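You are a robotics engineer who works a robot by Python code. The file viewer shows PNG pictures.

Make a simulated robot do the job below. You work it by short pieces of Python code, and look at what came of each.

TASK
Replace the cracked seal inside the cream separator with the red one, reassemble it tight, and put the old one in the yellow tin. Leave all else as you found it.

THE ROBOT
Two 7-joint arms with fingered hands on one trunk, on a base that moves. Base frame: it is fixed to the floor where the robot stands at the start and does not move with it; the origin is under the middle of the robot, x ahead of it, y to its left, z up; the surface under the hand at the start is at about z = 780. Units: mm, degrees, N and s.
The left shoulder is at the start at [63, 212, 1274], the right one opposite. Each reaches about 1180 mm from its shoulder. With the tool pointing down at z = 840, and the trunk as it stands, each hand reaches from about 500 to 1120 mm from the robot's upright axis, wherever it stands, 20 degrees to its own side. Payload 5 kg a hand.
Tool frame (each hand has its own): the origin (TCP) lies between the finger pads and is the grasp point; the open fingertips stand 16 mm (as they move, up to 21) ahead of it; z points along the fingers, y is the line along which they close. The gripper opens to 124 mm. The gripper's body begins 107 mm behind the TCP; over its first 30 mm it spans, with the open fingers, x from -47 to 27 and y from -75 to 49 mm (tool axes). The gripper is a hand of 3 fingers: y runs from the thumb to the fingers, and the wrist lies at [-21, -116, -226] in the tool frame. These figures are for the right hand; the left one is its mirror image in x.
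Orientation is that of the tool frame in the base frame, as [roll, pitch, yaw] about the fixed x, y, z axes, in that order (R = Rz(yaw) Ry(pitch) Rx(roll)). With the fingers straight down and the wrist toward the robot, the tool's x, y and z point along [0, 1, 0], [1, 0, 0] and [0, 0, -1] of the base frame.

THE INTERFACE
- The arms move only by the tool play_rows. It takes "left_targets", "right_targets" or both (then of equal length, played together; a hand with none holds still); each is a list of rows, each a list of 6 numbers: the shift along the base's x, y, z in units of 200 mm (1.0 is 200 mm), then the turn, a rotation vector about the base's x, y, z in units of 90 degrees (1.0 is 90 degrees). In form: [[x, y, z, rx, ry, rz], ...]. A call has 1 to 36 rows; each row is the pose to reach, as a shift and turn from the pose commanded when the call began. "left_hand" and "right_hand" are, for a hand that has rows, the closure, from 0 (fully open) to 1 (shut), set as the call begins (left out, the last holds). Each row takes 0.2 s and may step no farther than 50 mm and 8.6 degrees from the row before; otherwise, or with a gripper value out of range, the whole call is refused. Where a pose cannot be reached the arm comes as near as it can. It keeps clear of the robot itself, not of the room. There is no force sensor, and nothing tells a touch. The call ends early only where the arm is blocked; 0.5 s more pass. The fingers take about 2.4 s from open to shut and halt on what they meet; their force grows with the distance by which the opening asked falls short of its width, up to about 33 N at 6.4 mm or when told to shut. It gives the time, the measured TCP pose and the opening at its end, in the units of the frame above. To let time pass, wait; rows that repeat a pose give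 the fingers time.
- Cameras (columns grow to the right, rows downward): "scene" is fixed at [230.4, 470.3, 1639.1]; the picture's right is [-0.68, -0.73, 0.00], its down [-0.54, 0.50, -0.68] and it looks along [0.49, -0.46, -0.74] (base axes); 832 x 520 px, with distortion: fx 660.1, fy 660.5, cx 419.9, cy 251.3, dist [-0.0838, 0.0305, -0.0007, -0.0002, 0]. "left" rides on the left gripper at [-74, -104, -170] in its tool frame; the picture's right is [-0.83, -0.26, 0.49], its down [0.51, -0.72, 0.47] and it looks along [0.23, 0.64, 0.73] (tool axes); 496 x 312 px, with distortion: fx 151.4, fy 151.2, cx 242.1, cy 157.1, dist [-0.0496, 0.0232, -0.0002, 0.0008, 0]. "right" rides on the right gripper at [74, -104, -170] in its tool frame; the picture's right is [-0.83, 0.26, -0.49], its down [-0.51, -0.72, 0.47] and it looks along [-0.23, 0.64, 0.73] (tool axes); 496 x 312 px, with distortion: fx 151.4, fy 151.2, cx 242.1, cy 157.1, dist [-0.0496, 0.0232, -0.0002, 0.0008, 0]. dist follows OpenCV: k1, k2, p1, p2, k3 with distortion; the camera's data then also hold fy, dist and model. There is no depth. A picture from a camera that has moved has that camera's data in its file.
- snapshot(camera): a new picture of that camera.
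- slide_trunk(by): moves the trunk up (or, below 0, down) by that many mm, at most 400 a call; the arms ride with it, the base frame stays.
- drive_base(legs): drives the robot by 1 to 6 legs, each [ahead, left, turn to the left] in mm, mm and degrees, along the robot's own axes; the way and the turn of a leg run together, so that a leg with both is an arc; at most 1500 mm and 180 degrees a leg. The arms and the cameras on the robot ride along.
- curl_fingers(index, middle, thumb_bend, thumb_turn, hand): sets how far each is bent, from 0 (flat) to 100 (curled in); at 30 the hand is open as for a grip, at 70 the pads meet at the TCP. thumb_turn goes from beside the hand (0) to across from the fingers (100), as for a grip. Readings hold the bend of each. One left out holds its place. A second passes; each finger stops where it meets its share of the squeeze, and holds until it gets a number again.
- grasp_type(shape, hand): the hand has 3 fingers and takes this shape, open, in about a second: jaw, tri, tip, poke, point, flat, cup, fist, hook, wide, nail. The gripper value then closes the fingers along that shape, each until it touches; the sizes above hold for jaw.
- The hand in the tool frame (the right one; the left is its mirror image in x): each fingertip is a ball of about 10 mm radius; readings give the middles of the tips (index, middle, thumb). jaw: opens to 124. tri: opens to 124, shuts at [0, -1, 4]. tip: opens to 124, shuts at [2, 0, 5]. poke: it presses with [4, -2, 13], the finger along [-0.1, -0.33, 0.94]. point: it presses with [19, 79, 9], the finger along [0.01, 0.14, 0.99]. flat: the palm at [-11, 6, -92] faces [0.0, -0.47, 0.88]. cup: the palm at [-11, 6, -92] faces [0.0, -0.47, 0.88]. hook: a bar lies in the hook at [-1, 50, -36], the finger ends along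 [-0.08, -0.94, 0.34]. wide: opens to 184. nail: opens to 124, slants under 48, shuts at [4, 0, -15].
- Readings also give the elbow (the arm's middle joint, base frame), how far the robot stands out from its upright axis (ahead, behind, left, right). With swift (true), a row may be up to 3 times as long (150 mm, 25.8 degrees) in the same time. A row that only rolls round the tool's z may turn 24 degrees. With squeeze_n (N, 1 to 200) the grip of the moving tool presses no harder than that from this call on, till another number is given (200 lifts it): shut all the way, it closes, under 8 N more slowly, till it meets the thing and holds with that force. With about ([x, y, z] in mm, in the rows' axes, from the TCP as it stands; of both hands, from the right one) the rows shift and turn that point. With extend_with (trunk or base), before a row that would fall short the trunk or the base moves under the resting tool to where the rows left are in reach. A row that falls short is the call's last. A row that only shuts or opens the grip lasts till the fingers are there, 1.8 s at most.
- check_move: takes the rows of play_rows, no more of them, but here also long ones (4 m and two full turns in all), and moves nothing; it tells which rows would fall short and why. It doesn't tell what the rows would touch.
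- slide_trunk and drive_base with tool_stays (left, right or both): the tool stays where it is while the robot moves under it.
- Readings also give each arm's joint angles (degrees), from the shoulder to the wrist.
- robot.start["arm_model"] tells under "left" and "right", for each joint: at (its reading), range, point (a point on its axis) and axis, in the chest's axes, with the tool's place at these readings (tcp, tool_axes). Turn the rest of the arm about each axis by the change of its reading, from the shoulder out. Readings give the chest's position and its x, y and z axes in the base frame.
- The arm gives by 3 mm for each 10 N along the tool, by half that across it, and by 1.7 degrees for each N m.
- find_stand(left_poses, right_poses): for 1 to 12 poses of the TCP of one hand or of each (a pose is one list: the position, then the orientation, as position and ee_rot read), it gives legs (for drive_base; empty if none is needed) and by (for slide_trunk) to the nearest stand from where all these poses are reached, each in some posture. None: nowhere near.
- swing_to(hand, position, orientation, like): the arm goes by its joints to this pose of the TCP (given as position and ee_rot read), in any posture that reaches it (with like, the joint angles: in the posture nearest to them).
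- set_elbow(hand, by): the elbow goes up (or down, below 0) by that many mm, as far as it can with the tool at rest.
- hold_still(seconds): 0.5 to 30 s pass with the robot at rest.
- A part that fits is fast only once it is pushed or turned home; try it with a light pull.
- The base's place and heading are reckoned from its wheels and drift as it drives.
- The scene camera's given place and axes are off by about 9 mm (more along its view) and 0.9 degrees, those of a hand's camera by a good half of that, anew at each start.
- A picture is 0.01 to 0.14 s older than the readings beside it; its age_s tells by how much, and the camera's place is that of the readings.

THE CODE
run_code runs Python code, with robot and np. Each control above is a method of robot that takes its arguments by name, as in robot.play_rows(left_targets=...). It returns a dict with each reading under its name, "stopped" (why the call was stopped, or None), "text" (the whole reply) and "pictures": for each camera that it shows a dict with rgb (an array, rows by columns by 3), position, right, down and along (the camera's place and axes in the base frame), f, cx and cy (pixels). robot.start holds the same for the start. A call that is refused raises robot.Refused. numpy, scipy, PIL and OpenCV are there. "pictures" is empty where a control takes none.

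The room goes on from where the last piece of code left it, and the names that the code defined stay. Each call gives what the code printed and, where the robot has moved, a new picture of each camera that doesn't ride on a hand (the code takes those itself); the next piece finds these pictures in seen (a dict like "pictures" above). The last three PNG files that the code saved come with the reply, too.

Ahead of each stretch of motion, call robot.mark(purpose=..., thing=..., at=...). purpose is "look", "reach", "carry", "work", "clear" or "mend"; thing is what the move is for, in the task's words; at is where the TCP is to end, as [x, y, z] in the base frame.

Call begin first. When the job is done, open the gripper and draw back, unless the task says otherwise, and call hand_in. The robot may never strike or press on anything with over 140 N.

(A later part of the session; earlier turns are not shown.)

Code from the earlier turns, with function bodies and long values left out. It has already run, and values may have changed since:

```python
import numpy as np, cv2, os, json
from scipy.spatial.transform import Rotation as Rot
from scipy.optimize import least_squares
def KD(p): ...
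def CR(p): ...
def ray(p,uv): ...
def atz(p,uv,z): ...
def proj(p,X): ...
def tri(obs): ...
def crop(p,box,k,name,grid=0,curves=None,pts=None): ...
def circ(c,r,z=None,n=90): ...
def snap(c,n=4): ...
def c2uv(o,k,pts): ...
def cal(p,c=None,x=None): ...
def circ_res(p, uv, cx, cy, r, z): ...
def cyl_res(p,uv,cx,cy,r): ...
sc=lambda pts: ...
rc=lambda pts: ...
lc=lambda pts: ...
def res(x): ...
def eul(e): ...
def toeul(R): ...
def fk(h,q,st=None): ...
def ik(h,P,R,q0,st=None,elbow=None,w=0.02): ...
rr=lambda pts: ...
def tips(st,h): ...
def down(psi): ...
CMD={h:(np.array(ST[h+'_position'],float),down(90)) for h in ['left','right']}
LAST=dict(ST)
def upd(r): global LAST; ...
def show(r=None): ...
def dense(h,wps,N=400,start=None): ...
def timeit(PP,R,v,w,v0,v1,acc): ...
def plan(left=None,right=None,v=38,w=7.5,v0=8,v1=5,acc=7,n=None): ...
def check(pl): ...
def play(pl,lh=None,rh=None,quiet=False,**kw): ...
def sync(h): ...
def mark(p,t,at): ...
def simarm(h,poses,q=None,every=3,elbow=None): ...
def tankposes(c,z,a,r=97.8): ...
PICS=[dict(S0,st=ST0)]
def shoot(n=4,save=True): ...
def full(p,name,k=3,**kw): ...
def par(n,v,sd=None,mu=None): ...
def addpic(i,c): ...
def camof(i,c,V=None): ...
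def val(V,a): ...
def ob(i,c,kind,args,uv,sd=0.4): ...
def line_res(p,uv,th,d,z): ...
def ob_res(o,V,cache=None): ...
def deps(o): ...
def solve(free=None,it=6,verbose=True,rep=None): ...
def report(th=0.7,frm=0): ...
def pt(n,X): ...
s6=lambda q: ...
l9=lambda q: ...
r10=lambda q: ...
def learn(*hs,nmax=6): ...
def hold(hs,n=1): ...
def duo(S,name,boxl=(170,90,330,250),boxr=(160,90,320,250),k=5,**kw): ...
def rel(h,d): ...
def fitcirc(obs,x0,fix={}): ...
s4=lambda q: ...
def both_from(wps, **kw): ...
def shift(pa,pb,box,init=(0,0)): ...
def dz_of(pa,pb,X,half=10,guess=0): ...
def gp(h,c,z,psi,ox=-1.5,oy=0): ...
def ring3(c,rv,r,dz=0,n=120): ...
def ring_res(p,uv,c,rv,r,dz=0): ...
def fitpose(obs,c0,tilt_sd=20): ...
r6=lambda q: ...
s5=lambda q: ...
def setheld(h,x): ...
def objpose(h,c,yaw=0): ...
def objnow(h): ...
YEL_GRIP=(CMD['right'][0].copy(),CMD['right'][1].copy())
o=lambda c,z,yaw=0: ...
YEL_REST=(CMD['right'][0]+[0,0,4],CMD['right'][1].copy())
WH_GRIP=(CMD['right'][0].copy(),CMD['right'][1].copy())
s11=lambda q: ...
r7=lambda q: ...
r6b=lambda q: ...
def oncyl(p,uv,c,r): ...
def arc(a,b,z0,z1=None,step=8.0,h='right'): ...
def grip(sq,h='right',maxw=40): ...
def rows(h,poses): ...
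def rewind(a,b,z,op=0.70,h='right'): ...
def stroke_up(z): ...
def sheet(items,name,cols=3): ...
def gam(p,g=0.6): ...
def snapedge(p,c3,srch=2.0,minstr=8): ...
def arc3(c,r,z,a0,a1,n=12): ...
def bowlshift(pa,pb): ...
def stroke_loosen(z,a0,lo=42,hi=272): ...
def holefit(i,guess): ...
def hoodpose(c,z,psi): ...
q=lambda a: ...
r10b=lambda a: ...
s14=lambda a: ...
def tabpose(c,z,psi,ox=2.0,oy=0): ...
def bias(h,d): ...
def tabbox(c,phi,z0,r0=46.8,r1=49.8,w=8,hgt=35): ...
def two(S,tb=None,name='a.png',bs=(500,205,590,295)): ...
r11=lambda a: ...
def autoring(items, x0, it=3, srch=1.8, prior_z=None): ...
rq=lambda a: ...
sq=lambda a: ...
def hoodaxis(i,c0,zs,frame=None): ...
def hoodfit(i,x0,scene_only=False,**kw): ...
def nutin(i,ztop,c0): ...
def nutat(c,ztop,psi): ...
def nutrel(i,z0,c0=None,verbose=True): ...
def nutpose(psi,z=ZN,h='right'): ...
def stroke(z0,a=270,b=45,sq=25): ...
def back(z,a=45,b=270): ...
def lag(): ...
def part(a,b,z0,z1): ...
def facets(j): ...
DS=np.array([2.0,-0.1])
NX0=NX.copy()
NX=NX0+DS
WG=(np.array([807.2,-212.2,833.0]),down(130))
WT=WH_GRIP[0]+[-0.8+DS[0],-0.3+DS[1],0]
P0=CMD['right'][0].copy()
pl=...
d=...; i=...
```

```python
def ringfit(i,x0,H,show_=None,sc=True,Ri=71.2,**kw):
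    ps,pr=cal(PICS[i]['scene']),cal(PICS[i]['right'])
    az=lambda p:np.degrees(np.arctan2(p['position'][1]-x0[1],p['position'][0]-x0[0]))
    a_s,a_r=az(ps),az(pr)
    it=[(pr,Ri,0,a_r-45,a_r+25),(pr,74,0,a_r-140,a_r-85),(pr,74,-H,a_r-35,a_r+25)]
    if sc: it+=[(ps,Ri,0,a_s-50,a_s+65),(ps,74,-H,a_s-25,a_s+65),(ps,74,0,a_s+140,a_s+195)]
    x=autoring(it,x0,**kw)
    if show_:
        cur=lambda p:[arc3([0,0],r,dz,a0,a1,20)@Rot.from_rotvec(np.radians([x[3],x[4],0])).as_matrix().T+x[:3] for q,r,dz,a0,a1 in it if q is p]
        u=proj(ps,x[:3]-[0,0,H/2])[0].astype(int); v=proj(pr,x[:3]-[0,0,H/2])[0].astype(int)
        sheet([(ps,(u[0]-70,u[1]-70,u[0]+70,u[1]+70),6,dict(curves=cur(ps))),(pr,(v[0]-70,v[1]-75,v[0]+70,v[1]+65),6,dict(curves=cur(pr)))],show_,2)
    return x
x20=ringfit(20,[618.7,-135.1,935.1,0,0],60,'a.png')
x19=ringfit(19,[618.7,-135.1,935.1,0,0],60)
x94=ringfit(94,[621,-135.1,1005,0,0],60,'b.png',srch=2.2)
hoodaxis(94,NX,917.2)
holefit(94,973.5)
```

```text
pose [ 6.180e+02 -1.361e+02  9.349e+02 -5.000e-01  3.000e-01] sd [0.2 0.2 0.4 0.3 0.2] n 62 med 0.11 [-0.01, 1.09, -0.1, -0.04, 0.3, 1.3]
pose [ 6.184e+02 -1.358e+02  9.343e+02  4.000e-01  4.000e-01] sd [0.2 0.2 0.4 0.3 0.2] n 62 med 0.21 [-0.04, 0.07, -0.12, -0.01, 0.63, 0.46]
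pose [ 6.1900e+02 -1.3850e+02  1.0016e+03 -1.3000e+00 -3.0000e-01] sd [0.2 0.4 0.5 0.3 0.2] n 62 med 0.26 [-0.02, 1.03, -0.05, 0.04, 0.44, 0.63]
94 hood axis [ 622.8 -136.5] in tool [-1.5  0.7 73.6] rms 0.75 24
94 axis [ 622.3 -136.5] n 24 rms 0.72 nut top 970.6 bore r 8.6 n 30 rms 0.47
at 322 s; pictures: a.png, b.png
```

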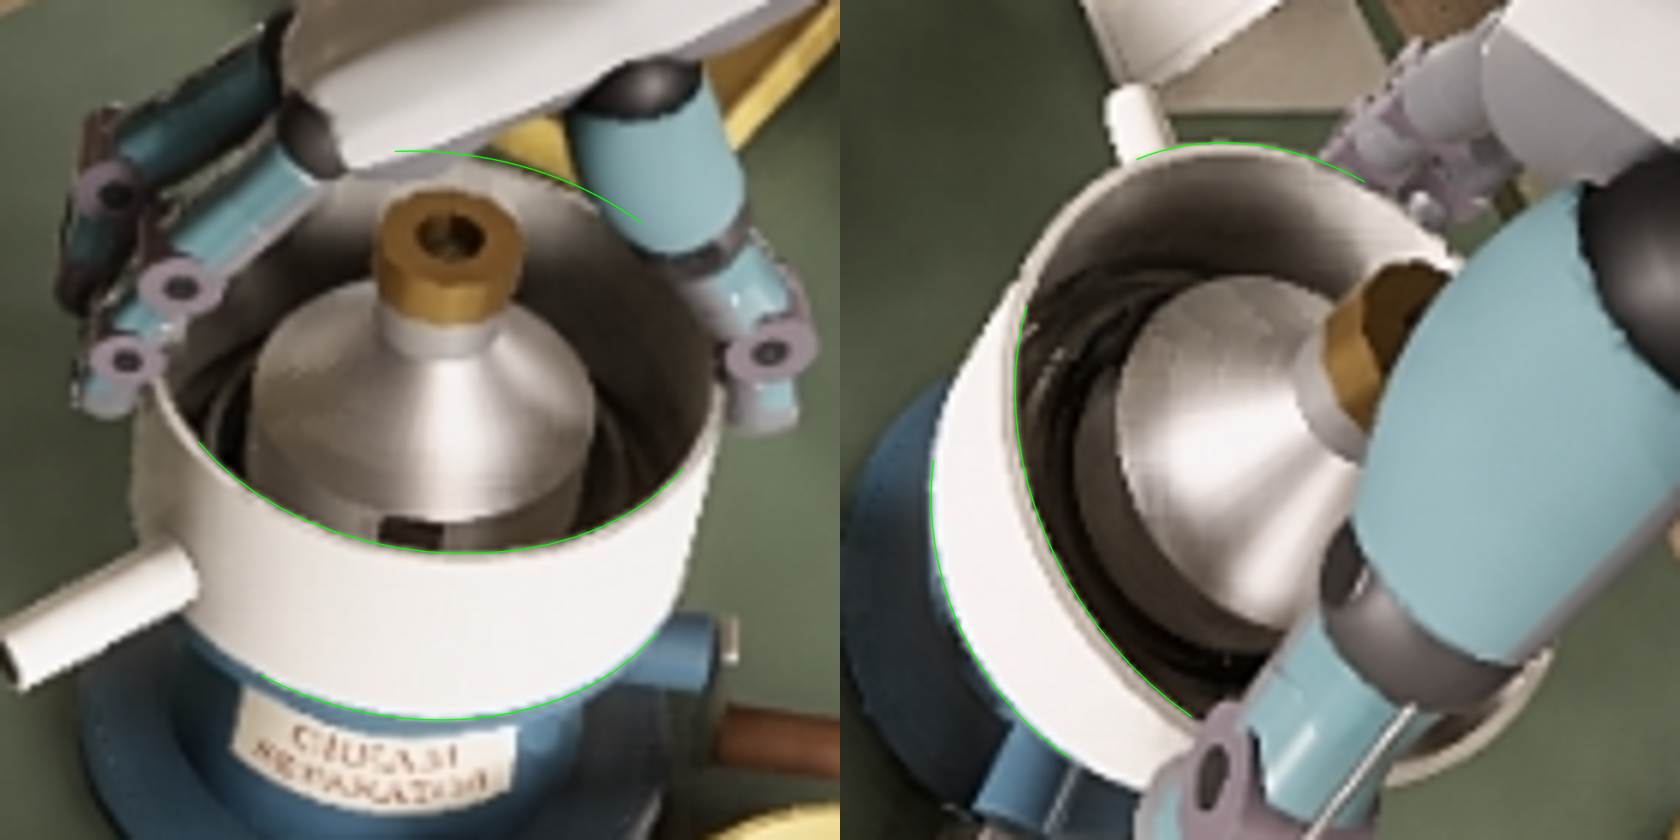

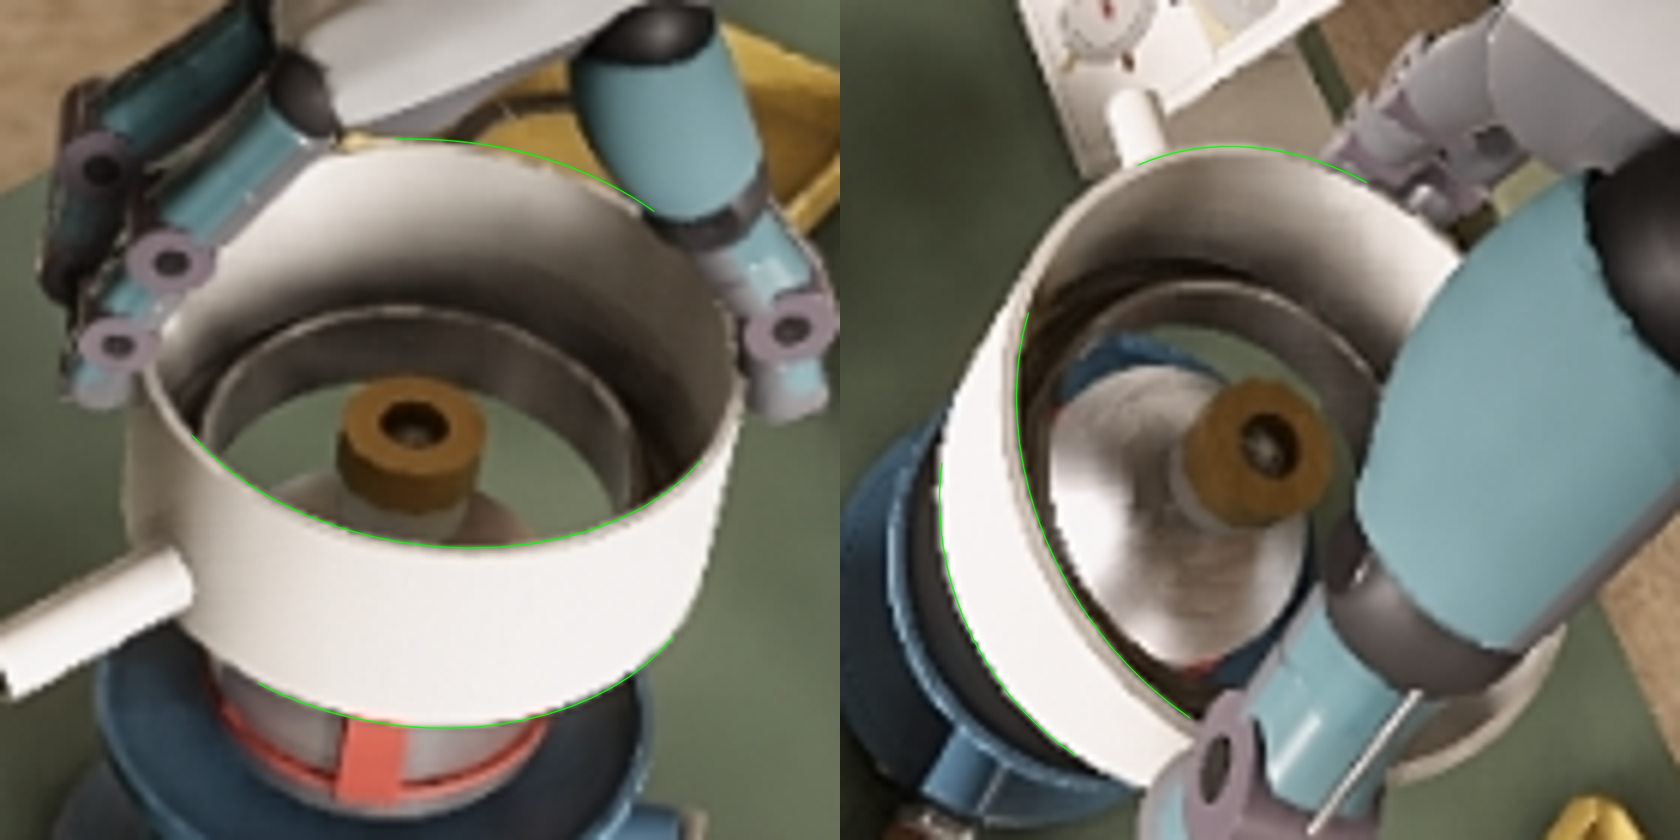

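```python
setheld('right',[x94[0],x94[1],x94[2],-1.1,-0.4])
WC=np.array([620.3,-136.0])
tg=o(WC,945.5); print(tg[0],Rot.from_matrix(tg[1]).as_euler('xyz',degrees=True))
pl=plan(right=[o(WC,985),tg],v=14,v0=5,v1=3,acc=4)
play(pl)
d=shoot(); i=len(PICS)-1
x95=ringfit(i,[*WC,945.5,0,0],60,'a.png')
print(bowlshift(PICS[93],d),shift(PICS[93]['scene'],d['scene'],(512,285,560,302)))
```

```text
[ 620.28808945 -131.74933514  935.99357727] [179.5993022   -1.09975497 130.0038457 ]
t 323.7 stopped None trunk [-465.0, 98.0]
  left [421.7, 209.5, 940.7] [-179.9, -0.1, -0.2] cmd [419.8 209.2 940.1] open 49.7 jaw elbow [139.1, 616.0, 1034.3] 
     q [33.6, 59.3, -13.9, 136.2, 90.2, -81.2, -39.3] tips [[-8.5, 33.5, 5.3], [15.7, 33.7, 5.2], [-0.5, -36.2, 3.5]]
  right [621.3, -131.4, 936.2] [179.5, -0.9, 129.9] cmd [ 620.3 -131.7  936. ] open 141.5 wide elbow [360.6, -576.5, 1360.9] 
     q [-45.4, 127.4, 48.8, 123.8, 56.5, -32.0, 49.3] tips [[7.8, 79.5, -0.8], [-15.2, 79.0, 1.0], [0.1, -84.1, -5.0]]
pics # 95
pose [ 6.219e+02 -1.356e+02  9.442e+02  9.000e-01 -7.000e-01] sd [0.3 0.4 0.5 0.3 0.3] n 60 med 0.25 [0.64, 0.05, 0.05, -0.1, 0.2, 0.46]
[array([-2.3 , 10.39]), array([-0.11, 10.48]), array([17.77, 12.49])] (array([ 0.01688065, -0.00805091]), np.float32(0.9998912))
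at 324 s; pictures: scene, a.png
```

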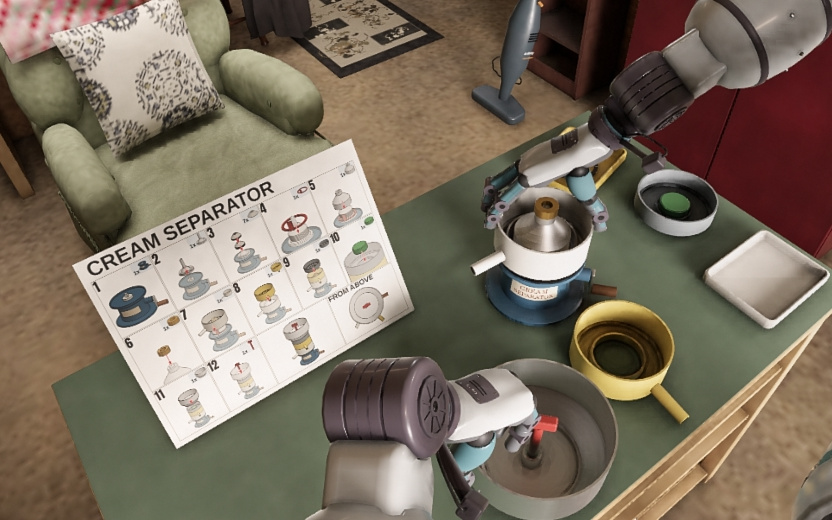

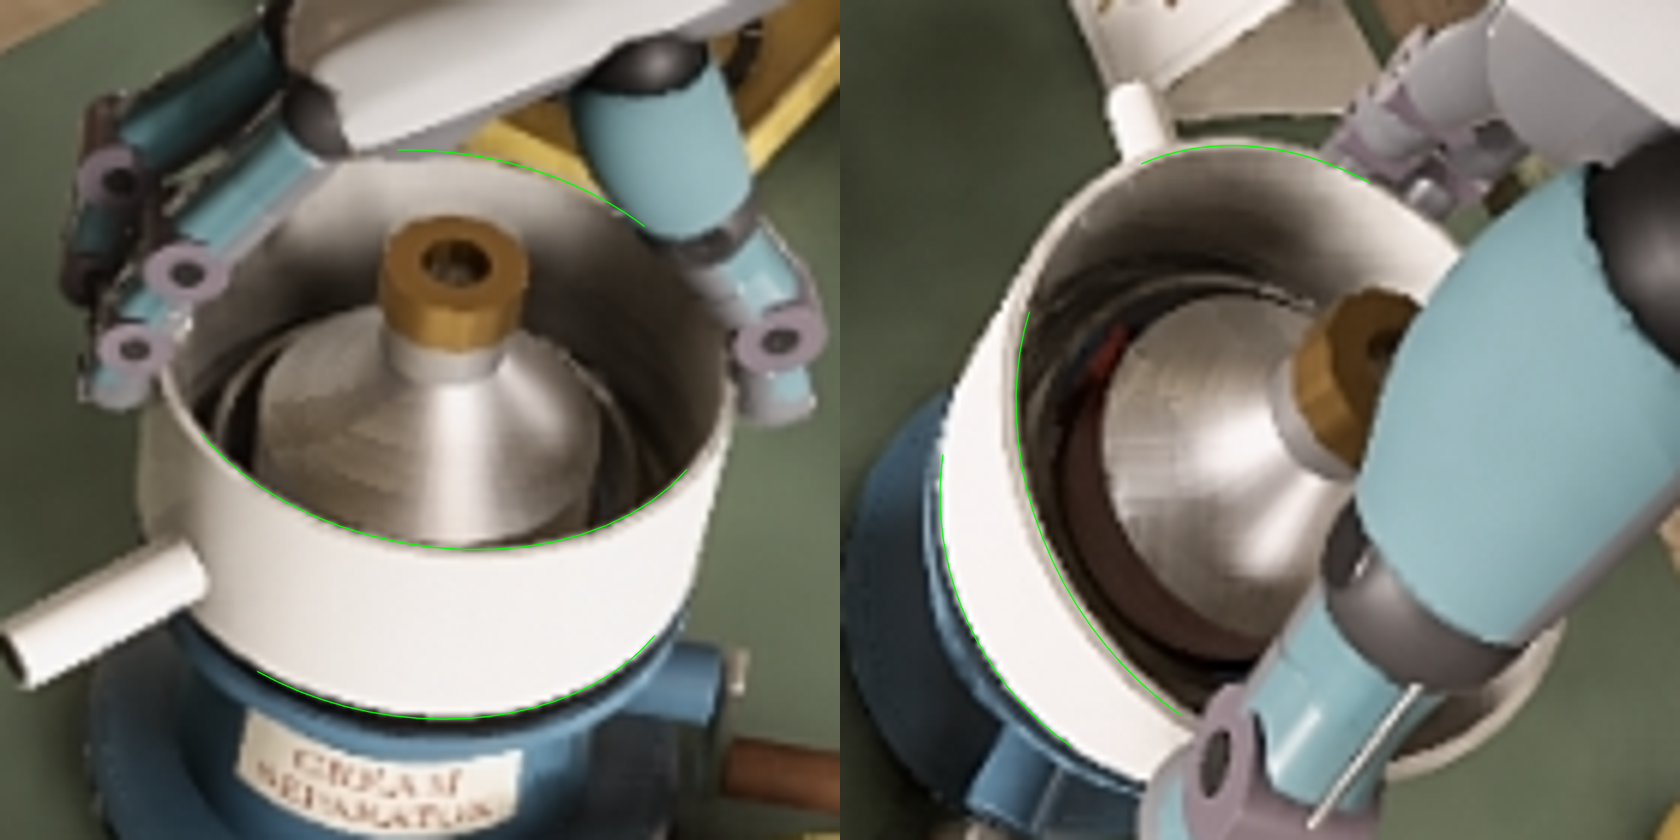

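```python
def refcam(i,items,true_c):
    # shift the right camera's picture data so that known circles (r,z,a0,a1) have centre true_c
    p=cal(PICS[i]['right']); dd=np.zeros(3)
    for _ in range(3):
        q=dict(p); q['position']=np.array(p['position'])+dd
        obs=[(snapedge(q,arc3(true_c,r,z,a0,a1,16),srch=2.0),r,z) for r,z,a0,a1 in items]
        def f(x):
            q=dict(p); q['position']=np.array(p['position'])+x
            return np.concatenate([circ_res(q,uv,*true_c,r,z) for uv,r,z in obs if len(uv)]+[x*0.15])
        s_=least_squares(f,dd,loss='soft_l1',f_scale=.3); dd=s_.x
    q=dict(p); q['position']=np.array(p['position'])+dd
    print(i,'cam corr',dd.round(1),'med',np.median(np.abs(s_.fun)).round(2)); return q
def ringfit2(i,x0,H,pr=None,show_=None,Ri=71.2,low=True,**kw):
    ps=cal(PICS[i]['scene']); pr=pr or cal(PICS[i]['right'])
    az=lambda p:np.degrees(np.arctan2(p['position'][1]-x0[1],p['position'][0]-x0[0]))
    a_s,a_r=az(ps),az(pr)
    it=[(pr,Ri,0,a_r-95,a_r+25),(ps,Ri,0,a_s-60,a_s+80),(ps,74,0,a_s+145,a_s+185)]
    if low: it+=[(pr,74,-H,a_r-45,a_r+25),(ps,74,-H,a_s-25,a_s+70)]
    x=autoring(it,x0,**kw)
    if show_:
        cur=lambda p:[arc3([0,0],r,dz,a0,a1,20)@Rot.from_rotvec(np.radians([x[3],x[4],0])).as_matrix().T+x[:3] for q,r,dz,a0,a1 in it if q is p]
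        u=proj(ps,x[:3]-[0,0,H/2])[0].astype(int); v=proj(pr,x[:3]-[0,0,H/2])[0].astype(int)
        sheet([(ps,(u[0]-70,u[1]-70,u[0]+70,u[1]+70),6,dict(curves=cur(ps))),(pr,(v[0]-70,v[1]-75,v[0]+70,v[1]+65),6,dict(curves=cur(pr)))],show_,2)
    Rr=Rot.from_rotvec(np.radians([x[3],x[4],0])).as_matrix(); print('   bottom centre',(x[:3]+Rr@[0,0,-H-3]).round(1))
    return x
for j,c,z in ((19,NX0+[0.2,0.3],935),(20,NX0+[0.2,0.3],935),(95,NX+[0.2,0.3],944.5)):
    q=refcam(j,[(43.9,917.2,70,230)],c)
    ringfit2(j,[*c,z,0,0],60,q,show_='a.png' if j==95 else None)
```

```text
19 cam corr [ 0.5 -0.   0.3] med 0.09
pose [ 6.186e+02 -1.359e+02  9.351e+02 -5.000e-01  2.000e-01] sd [0.2 0.2 0.5 0.5 0.2] n 64 med 0.19 [0.08, -0.07, 1.37, -0.16, 0.2]
   bottom centre [ 618.4 -136.4  872.1]
20 cam corr [0.7 0.3 0.1] med 0.07
pose [ 6.188e+02 -1.359e+02  9.341e+02  2.000e-01  3.000e-01] sd [0.2 0.2 0.5 0.4 0.2] n 64 med 0.19 [0.1, -0.1, 0.47, -0.11, 0.39]
   bottom centre [ 618.5 -135.6  871.1]
95 cam corr [-0.6 -0.  -0.7] med 0.03
pose [ 6.205e+02 -1.347e+02  9.469e+02 -3.000e-01 -4.000e-01] sd [0.2 0.2 0.4 0.3 0.2] n 65 med 0.11 [0.11, -0.1, 1.69, -0.0, -0.01]
   bottom centre [ 621.  -135.   883.9]
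at 324 s; pictures: a.png
```

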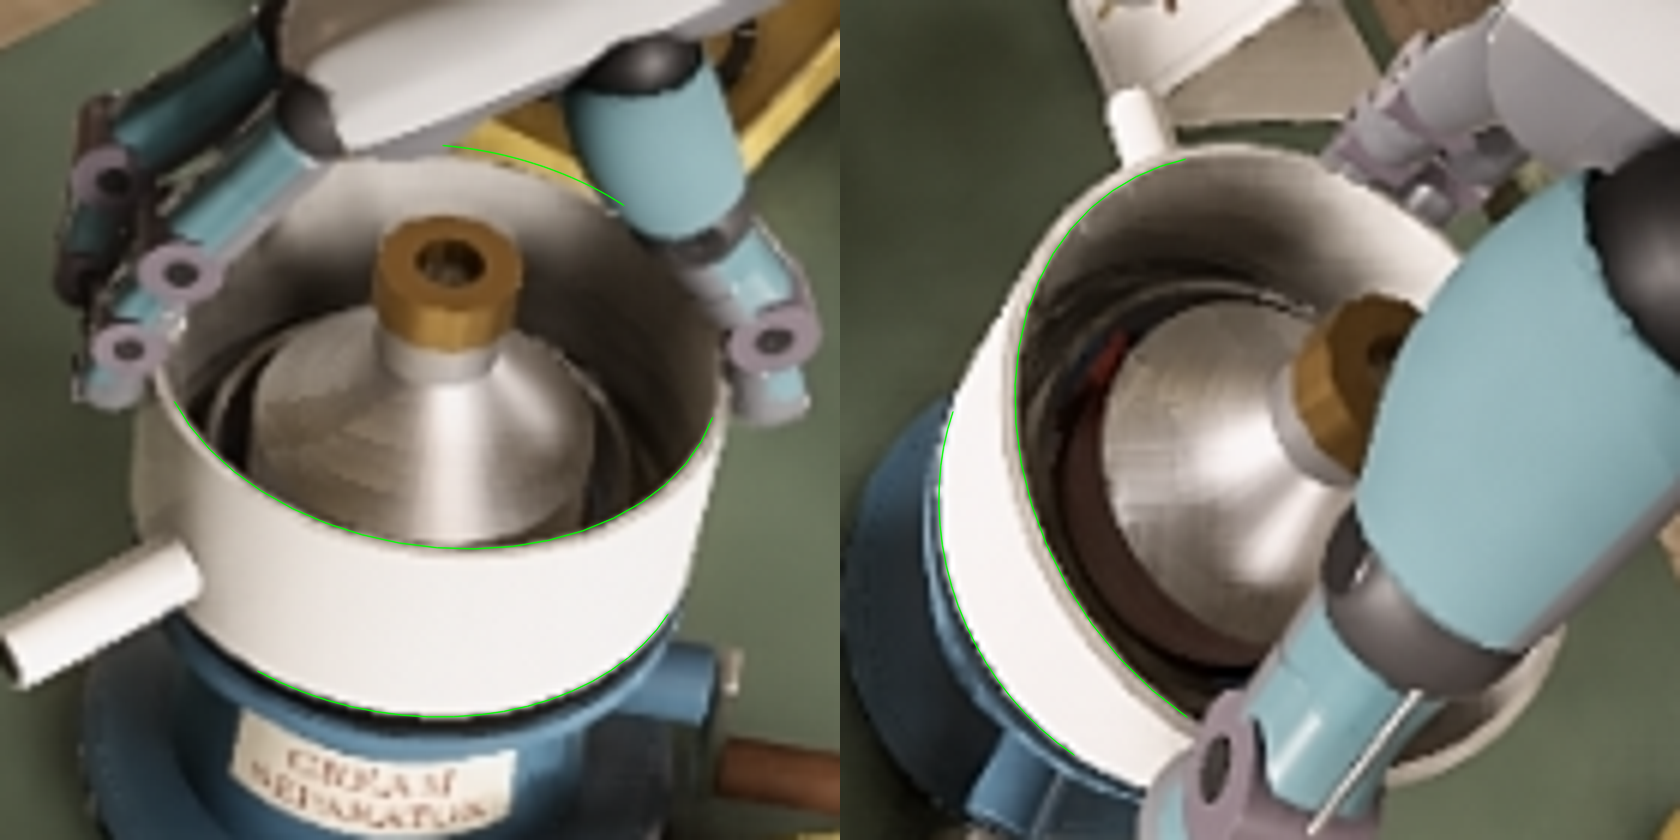

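```python
pl=plan(right=[rel('right',[-0.7,-0.9,-3]),rel('right',[-0.7,-0.9,-13.2])],v=4,v0=3,v1=2,acc=2)
play(pl)
d=shoot(); i=len(PICS)-1
q=refcam(i,[(43.9,917.2,70,230)],NX+[0.2,0.3])
x=ringfit2(i,[*WC,935,0,0],60,q)
print('vs seated',[shift(PICS[20]['scene'],d['scene'],b)[0].round(2) for b in ((468,252,510,284),(500,262,530,288),(560,255,598,285),(520,250,575,266))])
sheet([(PICS[j]['scene'],(460,180,630,310),5,{}) for j in (20,i)],'b.png',2)
sheet([(PICS[j]['right'],(160,110,300,260),5,{}) for j in (20,i)],'a.png',2)
```

```text
t 324.8 stopped None trunk [-465.0, 98.0]
  left [421.7, 209.5, 940.9] [-179.9, -0.1, -0.2] cmd [419.8 209.2 940.1] open 49.7 jaw elbow [137.7, 619.0, 1031.8] 
     q [33.6, 59.3, -13.9, 136.2, 90.2, -81.2, -39.3] tips [[-8.5, 33.5, 5.3], [15.7, 33.7, 5.2], [-0.5, -36.2, 3.5]]
  right [619.4, -132.9, 924.8] [179.5, -0.9, 129.9] cmd [ 619.6 -132.6  922.8] open 141.5 wide elbow [363.6, -574.3, 1355.1] 
     q [-46.9, 127.4, 48.9, 123.5, 54.3, -31.8, 50.5] tips [[7.9, 80.6, -1.3], [-16.5, 78.9, 0.6], [0.1, -84.1, -5.0]]
pics # 96
96 cam corr [-1.1 -0.6  0.2] med 0.08
pose [ 6.198e+02 -1.357e+02  9.350e+02  0.000e+00  1.000e-01] sd [0.2 0.2 0.4 0.3 0.2] n 67 med 0.18 [0.07, -0.07, 0.51, -0.1, 0.41]
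   bottom centre [ 619.7 -135.6  872. ]
vs seated [array([-0.81, -0.94]), array([-0.99, -0.86]), array([-1.07, -0.35]), array([-0.75, -0.61])]
at 325 s; pictures: scene, b.png, a.png
```

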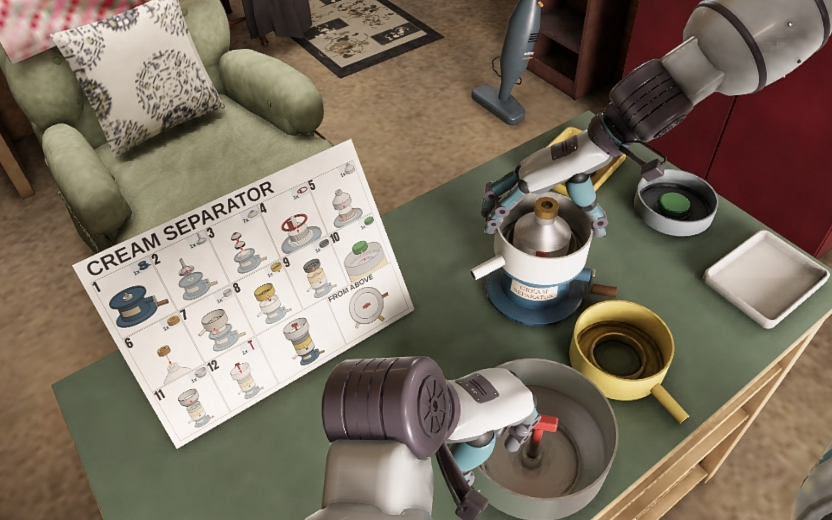

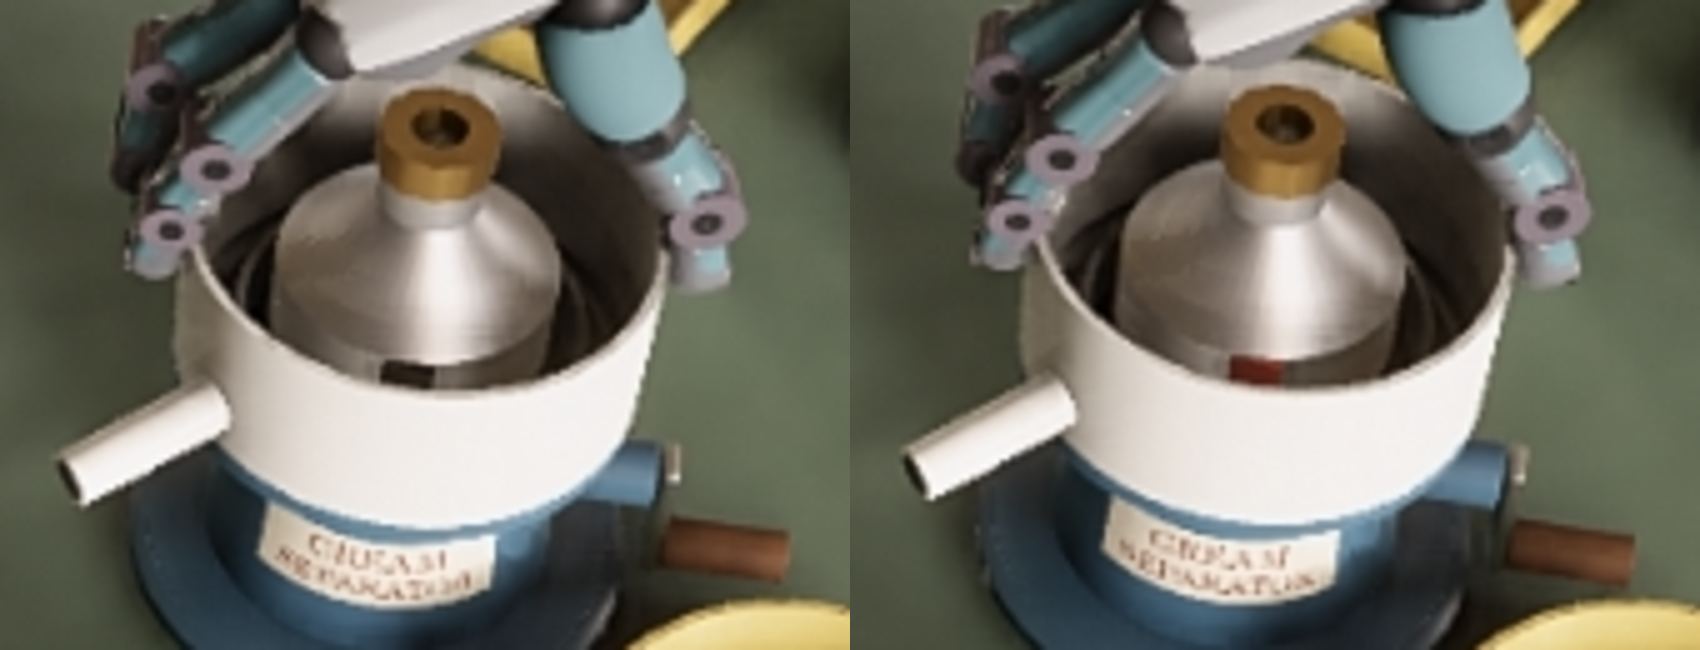

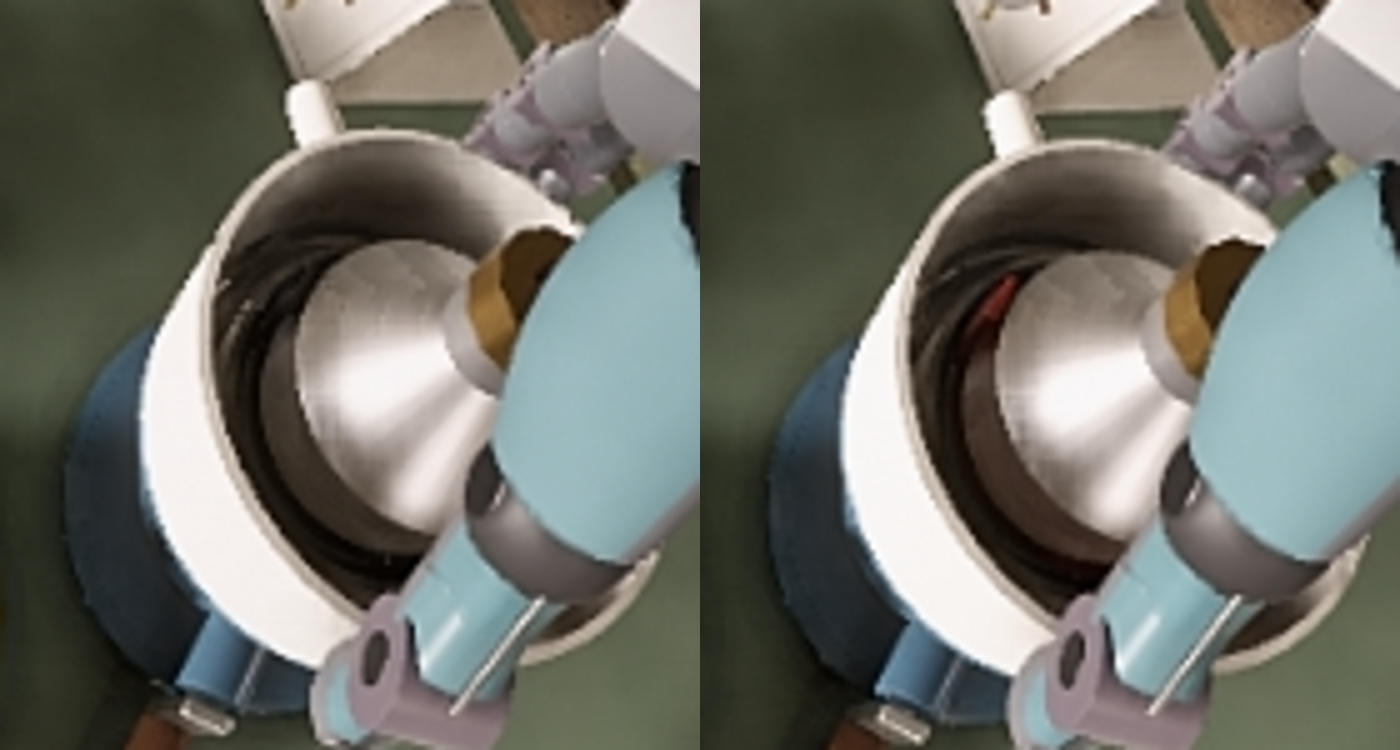

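```python
print(YEL_REST[0],Rot.from_matrix(YEL_REST[1]).as_euler('xyz',degrees=True),YEL_GRIP[0])
for j in (14,15,16,17,18):
    st=PICS[j]['st']; print(j,np.round(st['right_position'],1),np.round(st['right_ee_rot'],1),st['right_opening'])
ps=cal(d['scene'])
xy=autoring([(ps,71.2,0,0,350)],[432,-112,840,0,0],prior_z=(840,0.3))
print(shift(PICS[19]['scene'],d['scene'],(570,300,690,425)))
P0=CMD['right'][0].copy()
YG=(np.r_[YEL_REST[0][:2]+[-0.5,-0.2],825.0],down(172))
hov=(YG[0]+[0,0,42],YG[1])
pl=plan(right=[(P0+[0,0,30],130),(np.array([585,-128,985.]),143),(np.array([480,-116,965.]),166),(np.r_[YG[0][:2]+[3,0],905],172),hov],v=30,v0=6,v1=7,acc=6)
for P,R in pl['right']: print(P.round(0),end=' ')
ok=check(pl)
```

```text
[ 430.51304318 -111.81185195  824.88333333] [180.   0. 172.] [ 617.44581374 -134.50735831  971.18333333]
14 [ 617.4 -134.6  970.6] [-179.9   -0.2  150.1] 183.1
15 [ 615.9 -135.4  972.7] [179.8  -0.2 150.1] 144.3
16 [ 616.  -135.  1040.5] [-1.799e+02 -1.000e-01  1.502e+02] 143.4
17 [ 428.9 -111.8  829.2] [180.   -0.2 171.9] 142.3
18 [ 430.5 -110.3  824.3] [179.7  -0.2 171.9] 142.9
pose [ 4.351e+02 -1.136e+02  8.400e+02  2.000e-01 -1.800e+00] sd [0.2 0.3 0.3 0.3 0.4] n 52 med 0.19 [-0.07]
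(array([-0.01568625, -0.00176376]), np.float32(0.9911704))
[ 620. -133.  931.] [ 620. -133.  945.] [ 617. -132.  962.] [ 599. -130.  980.] [ 574. -127.  985.] [ 545. -123.  982.] [ 517. -120.  976.] [ 490. -117.  969.] [ 465. -115.  955.] [ 446. -113.  934.] [ 434. -112.  911.] [ 431. -112.  891.] [ 430. -112.  876.] [ 430. -112.  867.] 14 rows: every row is in reach
at 325 s; pictures: scene
```

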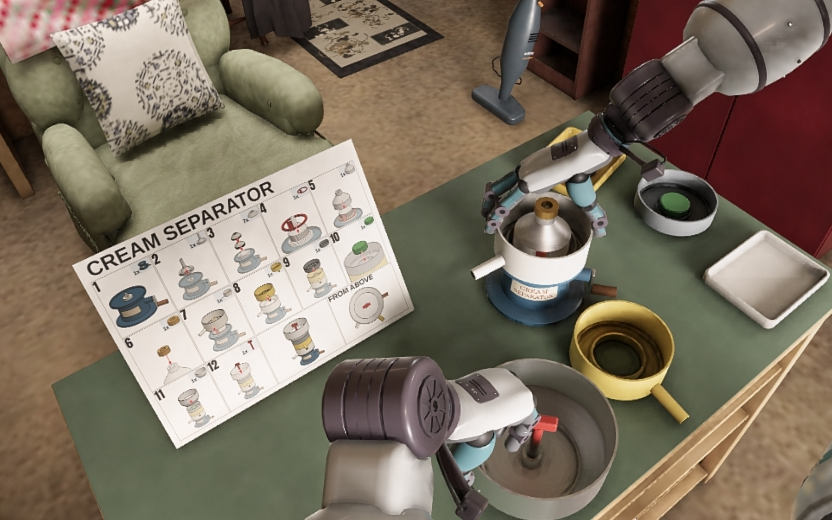

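```python
mark('clear','white spout ring',P0+[0,0,45])
play(hold(['right']),rh=0.09,quiet=True); print(LAST['right_opening'])
if LAST['right_opening']>155:
    mark('reach','yellow spout ring',YG[0])
    play(pl)
    d=shoot(); i=len(PICS)-1
    print('white vs seated',[shift(PICS[19]['scene'],d['scene'],b)[0].round(2) for b in ((468,252,510,284),(500,262,530,288),(520,250,575,266))])
    sheet([(cal(d['scene']),(520,230,720,450),4,{}),(cal(d['right']),(130,70,330,290),4,dict(curves=[circ([432,-112,840],74)]))],'a.png',2)
```

```text
168.4
t 329.6 stopped None trunk [-465.0, 98.0]
  left [421.8, 209.6, 940.8] [-179.9, -0.1, -0.2] cmd [419.8 209.2 940.1] open 49.7 jaw elbow [142.8, 618.9, 1032.0] 
     q [33.7, 59.3, -13.8, 136.3, 90.3, -81.3, -39.2] tips [[-8.5, 33.5, 5.3], [15.7, 33.7, 5.2], [-0.5, -36.2, 3.5]]
  right [430.6, -112.5, 868.2] [-179.9, 0.0, 171.9] cmd [ 430. -112.  867.] open 167.8 wide elbow [357.4, -583.6, 1346.9] 
     q [-46.9, 126.4, 37.5, 135.6, 68.8, -19.7, 1.8] tips [[9.3, 93.6, -11.6], [-15.8, 93.8, -10.3], [0.2, -95.3, -10.9]]
pics # 97
white vs seated [array([-0.33, -0.4 ]), array([-0.51, -0.65]), array([-0.63, -0.6 ])]
at 330 s; pictures: scene, a.png
```

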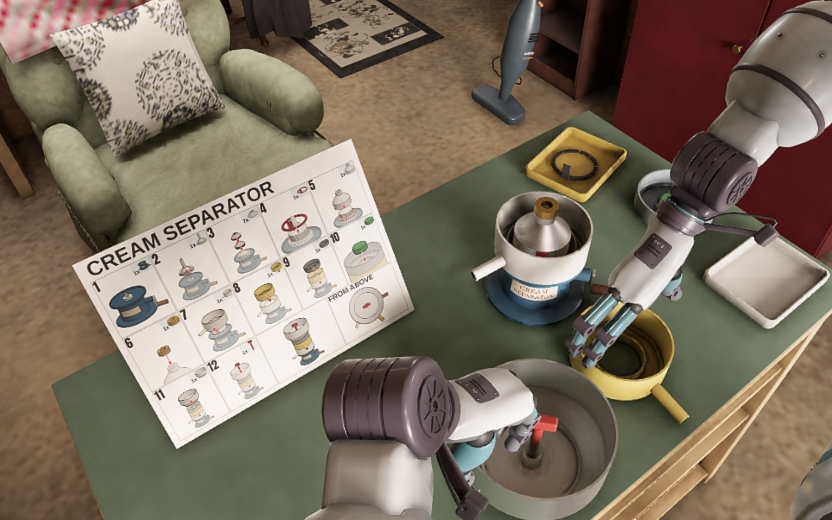

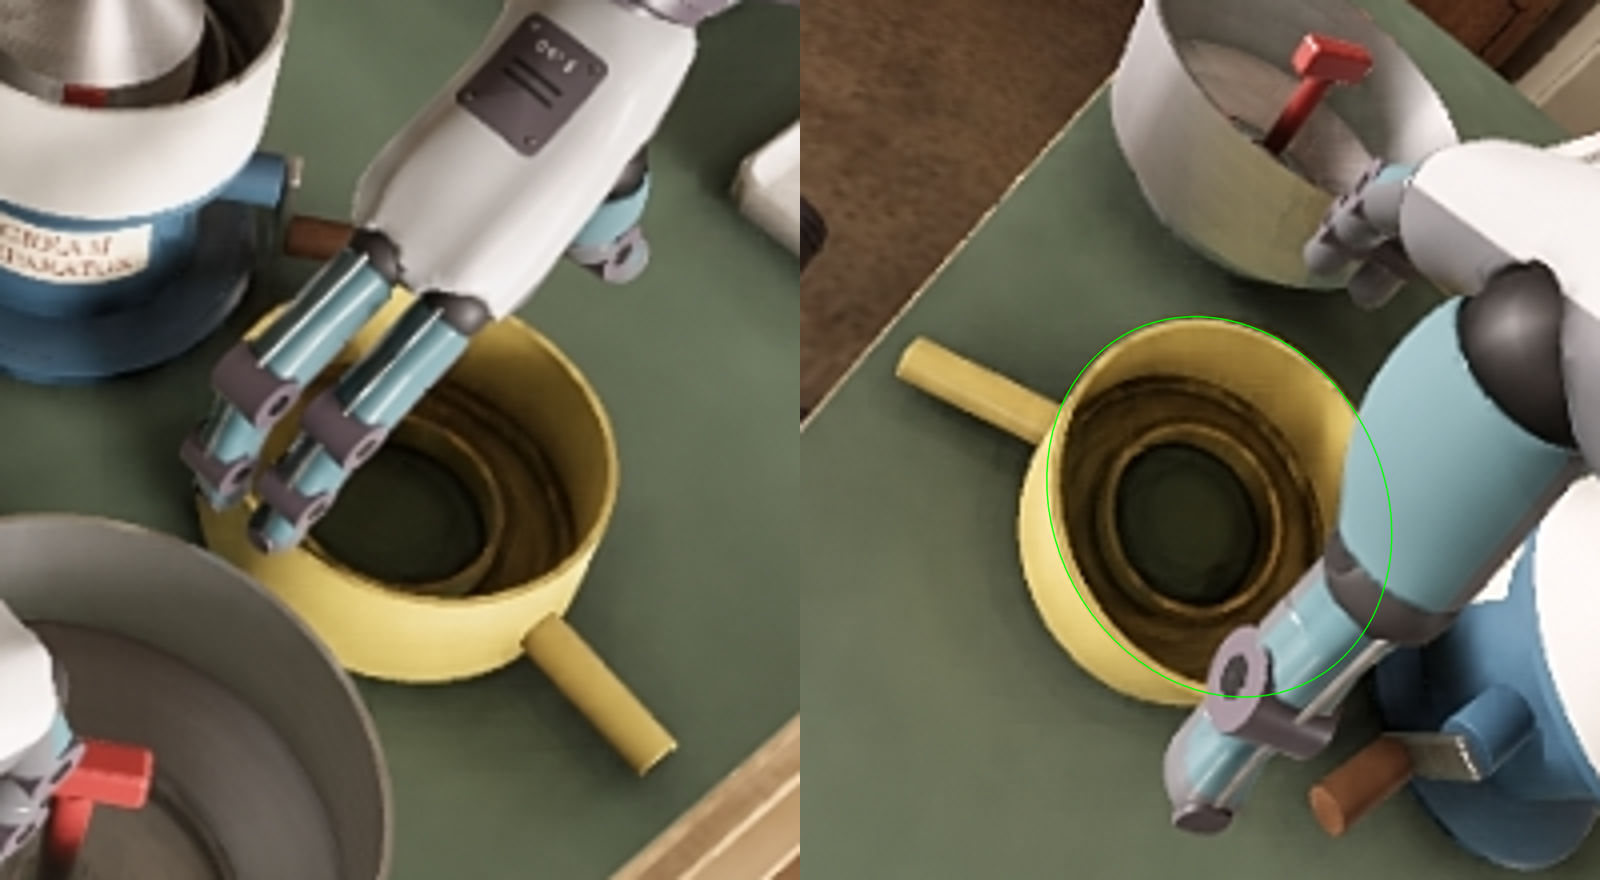

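```python
YG=(np.array([430.2,-111.8,824.0]),down(172))
play(plan(right=[YG],v=16,v0=6,v1=4,acc=5),quiet=True)
grip(10,maxw=150); show()
d=shoot(); i=len(PICS)-1
sheet([(PICS[j]['right'],(150,100,330,290),3,{}) for j in (15,18,i)],'a.png',3)
YT=YEL_GRIP[0]+[-0.8+DS[0],-0.3+DS[1],0]; print(YT)
P0=CMD['right'][0].copy()
pl=plan(right=[(P0+[0,0,60],172),(np.array([442,-113,960.]),172),(np.array([500,-118,1035.]),168),(np.array([580,-129,1050.]),155),(np.r_[YT[:2],1030],150),(np.r_[YT[:2],1005],150)],v=28,v0=5,v1=5,acc=5)
for P,R in pl['right']: print(P.round(0),end=' ')
ok=check(pl)
```

```text
gripped 148.6 [[9.4, 77.8, -1.4], [-16.1, 76.1, 1.7], [0.3, -91.2, -10.0]]
t 332.7 stopped None trunk [-465.0, 98.0]
  left [421.6, 209.5, 940.8] [-179.9, -0.1, -0.2] cmd [419.8 209.2 940.1] open 49.7 jaw elbow [142.8, 618.9, 1032.0] 
     q [33.7, 59.3, -13.8, 136.3, 90.3, -81.3, -39.2] tips [[-8.5, 33.5, 5.3], [15.7, 33.7, 5.2], [-0.5, -36.2, 3.5]]
  right [431.6, -112.3, 824.3] [-179.9, 0.0, 171.9] cmd [ 430.2 -111.8  824. ] open 148.6 wide elbow [365.9, -578.3, 1307.2] 
     q [-54.4, 126.8, 39.8, 132.8, 60.8, -19.1, 5.5] tips [[9.4, 77.8, -1.4], [-16.1, 76.1, 1.7], [0.3, -91.2, -10.0]]
pics # 98
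[ 618.64581374 -134.90735831  971.18333333]
[ 430. -112.  831.] [ 430. -112.  843.] [ 430. -112.  860.] [ 430. -112.  882.] [ 432. -112.  908.] [ 436. -112.  935.] [ 443. -113.  962.] [ 454. -114.  987.] [ 469. -115. 1010.] [ 489. -117. 1029.] [ 514. -120. 1040.] [ 540. -123. 1046.] [ 567. -127. 1049.] [ 593. -131. 1048.] [ 612. -134. 1039.] [ 619. -135. 1024.] [ 619. -135. 1012.] [ 619. -135. 1005.] 18 rows: every row is in reach
at 333 s; pictures: scene, a.png
```

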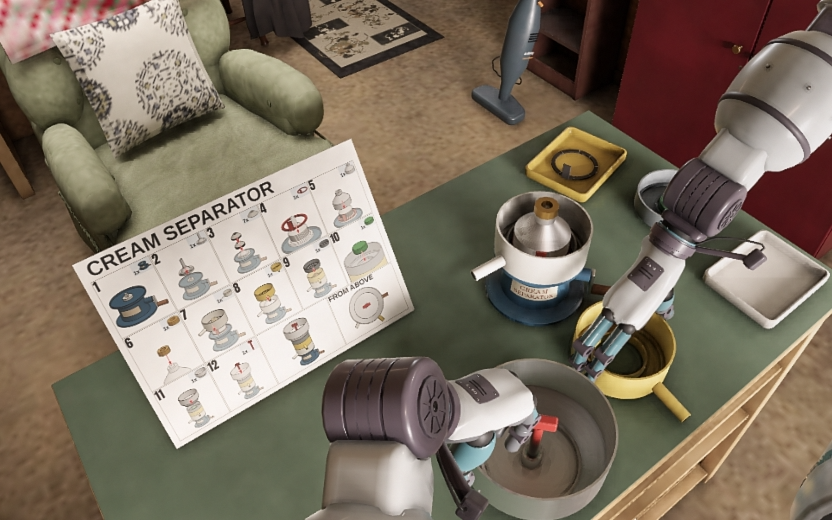

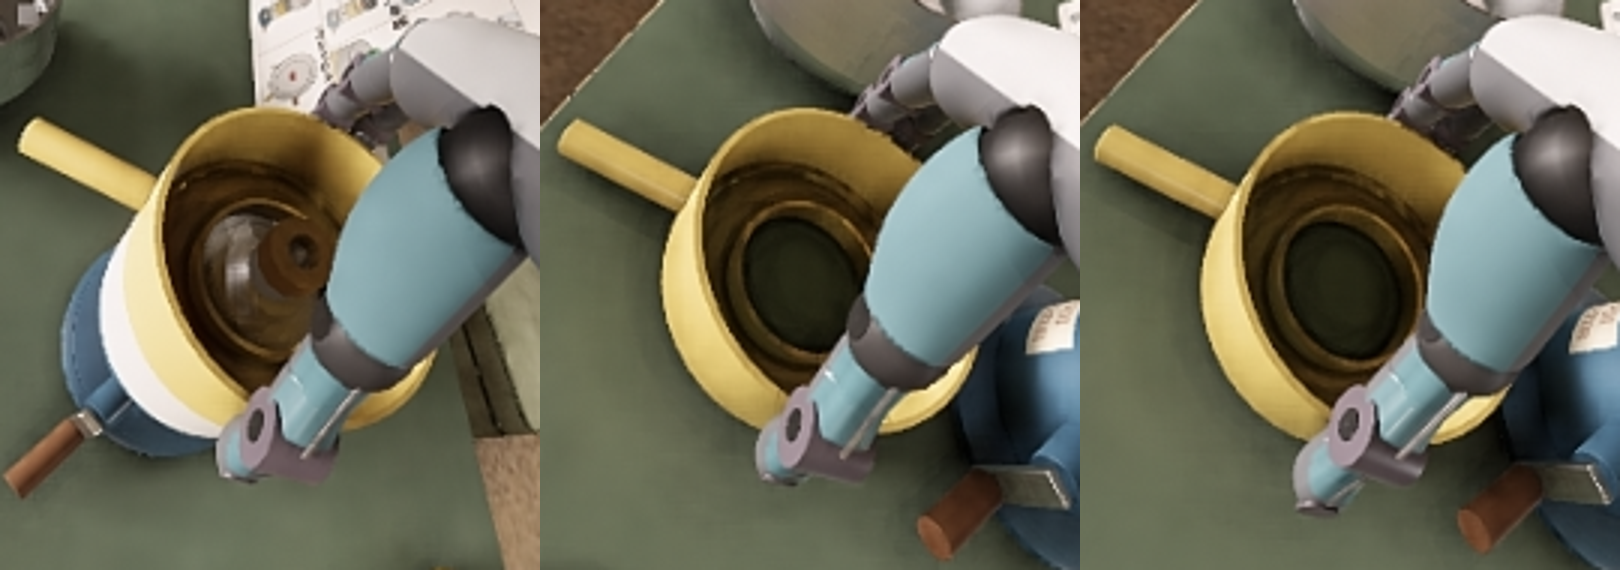

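```python
print('ring moved',shift(PICS[97]['scene'],PICS[98]['scene'],(620,365,690,425)))
tg=rel('right',[0,-2.0,3.5])
mark('mend','yellow spout ring',tg[0])
play(hold(['right']),rh=0.12,quiet=True); print(LAST['right_opening'])
play({'right':[tg]},quiet=True)
grip(10,maxw=147); show()
d=shoot(); i=len(PICS)-1
sheet([(PICS[j]['right'],(150,100,330,290),3,{}) for j in (15,98,i)],'a.png',3)
```

```text
ring moved (array([ 1.60616074, -1.45071188]), np.float32(0.9981015))
166.3
gripped 145.6 [[7.9, 80.8, -1.4], [-15.7, 80.3, -0.1], [0.3, -84.5, -4.8]]
t 335.9 stopped None trunk [-465.0, 98.0]
  left [421.6, 209.5, 940.9] [-179.9, -0.1, -0.2] cmd [419.8 209.2 940.1] open 49.7 jaw elbow [142.8, 618.9, 1032.0] 
     q [33.7, 59.3, -13.8, 136.3, 90.3, -81.2, -39.2] tips [[-8.5, 33.5, 5.3], [15.7, 33.7, 5.2], [-0.5, -36.2, 3.5]]
  right [430.2, -112.2, 826.4] [180.0, 0.0, 171.9] cmd [ 430.2 -113.8  827.5] open 145.6 wide elbow [365.6, -581.4, 1313.0] 
     q [-53.5, 126.7, 39.2, 133.0, 61.5, -19.0, 5.0] tips [[7.9, 80.8, -1.4], [-15.7, 80.3, -0.1], [0.3, -84.5, -4.8]]
pics # 99
at 336 s; pictures: scene, a.png
```

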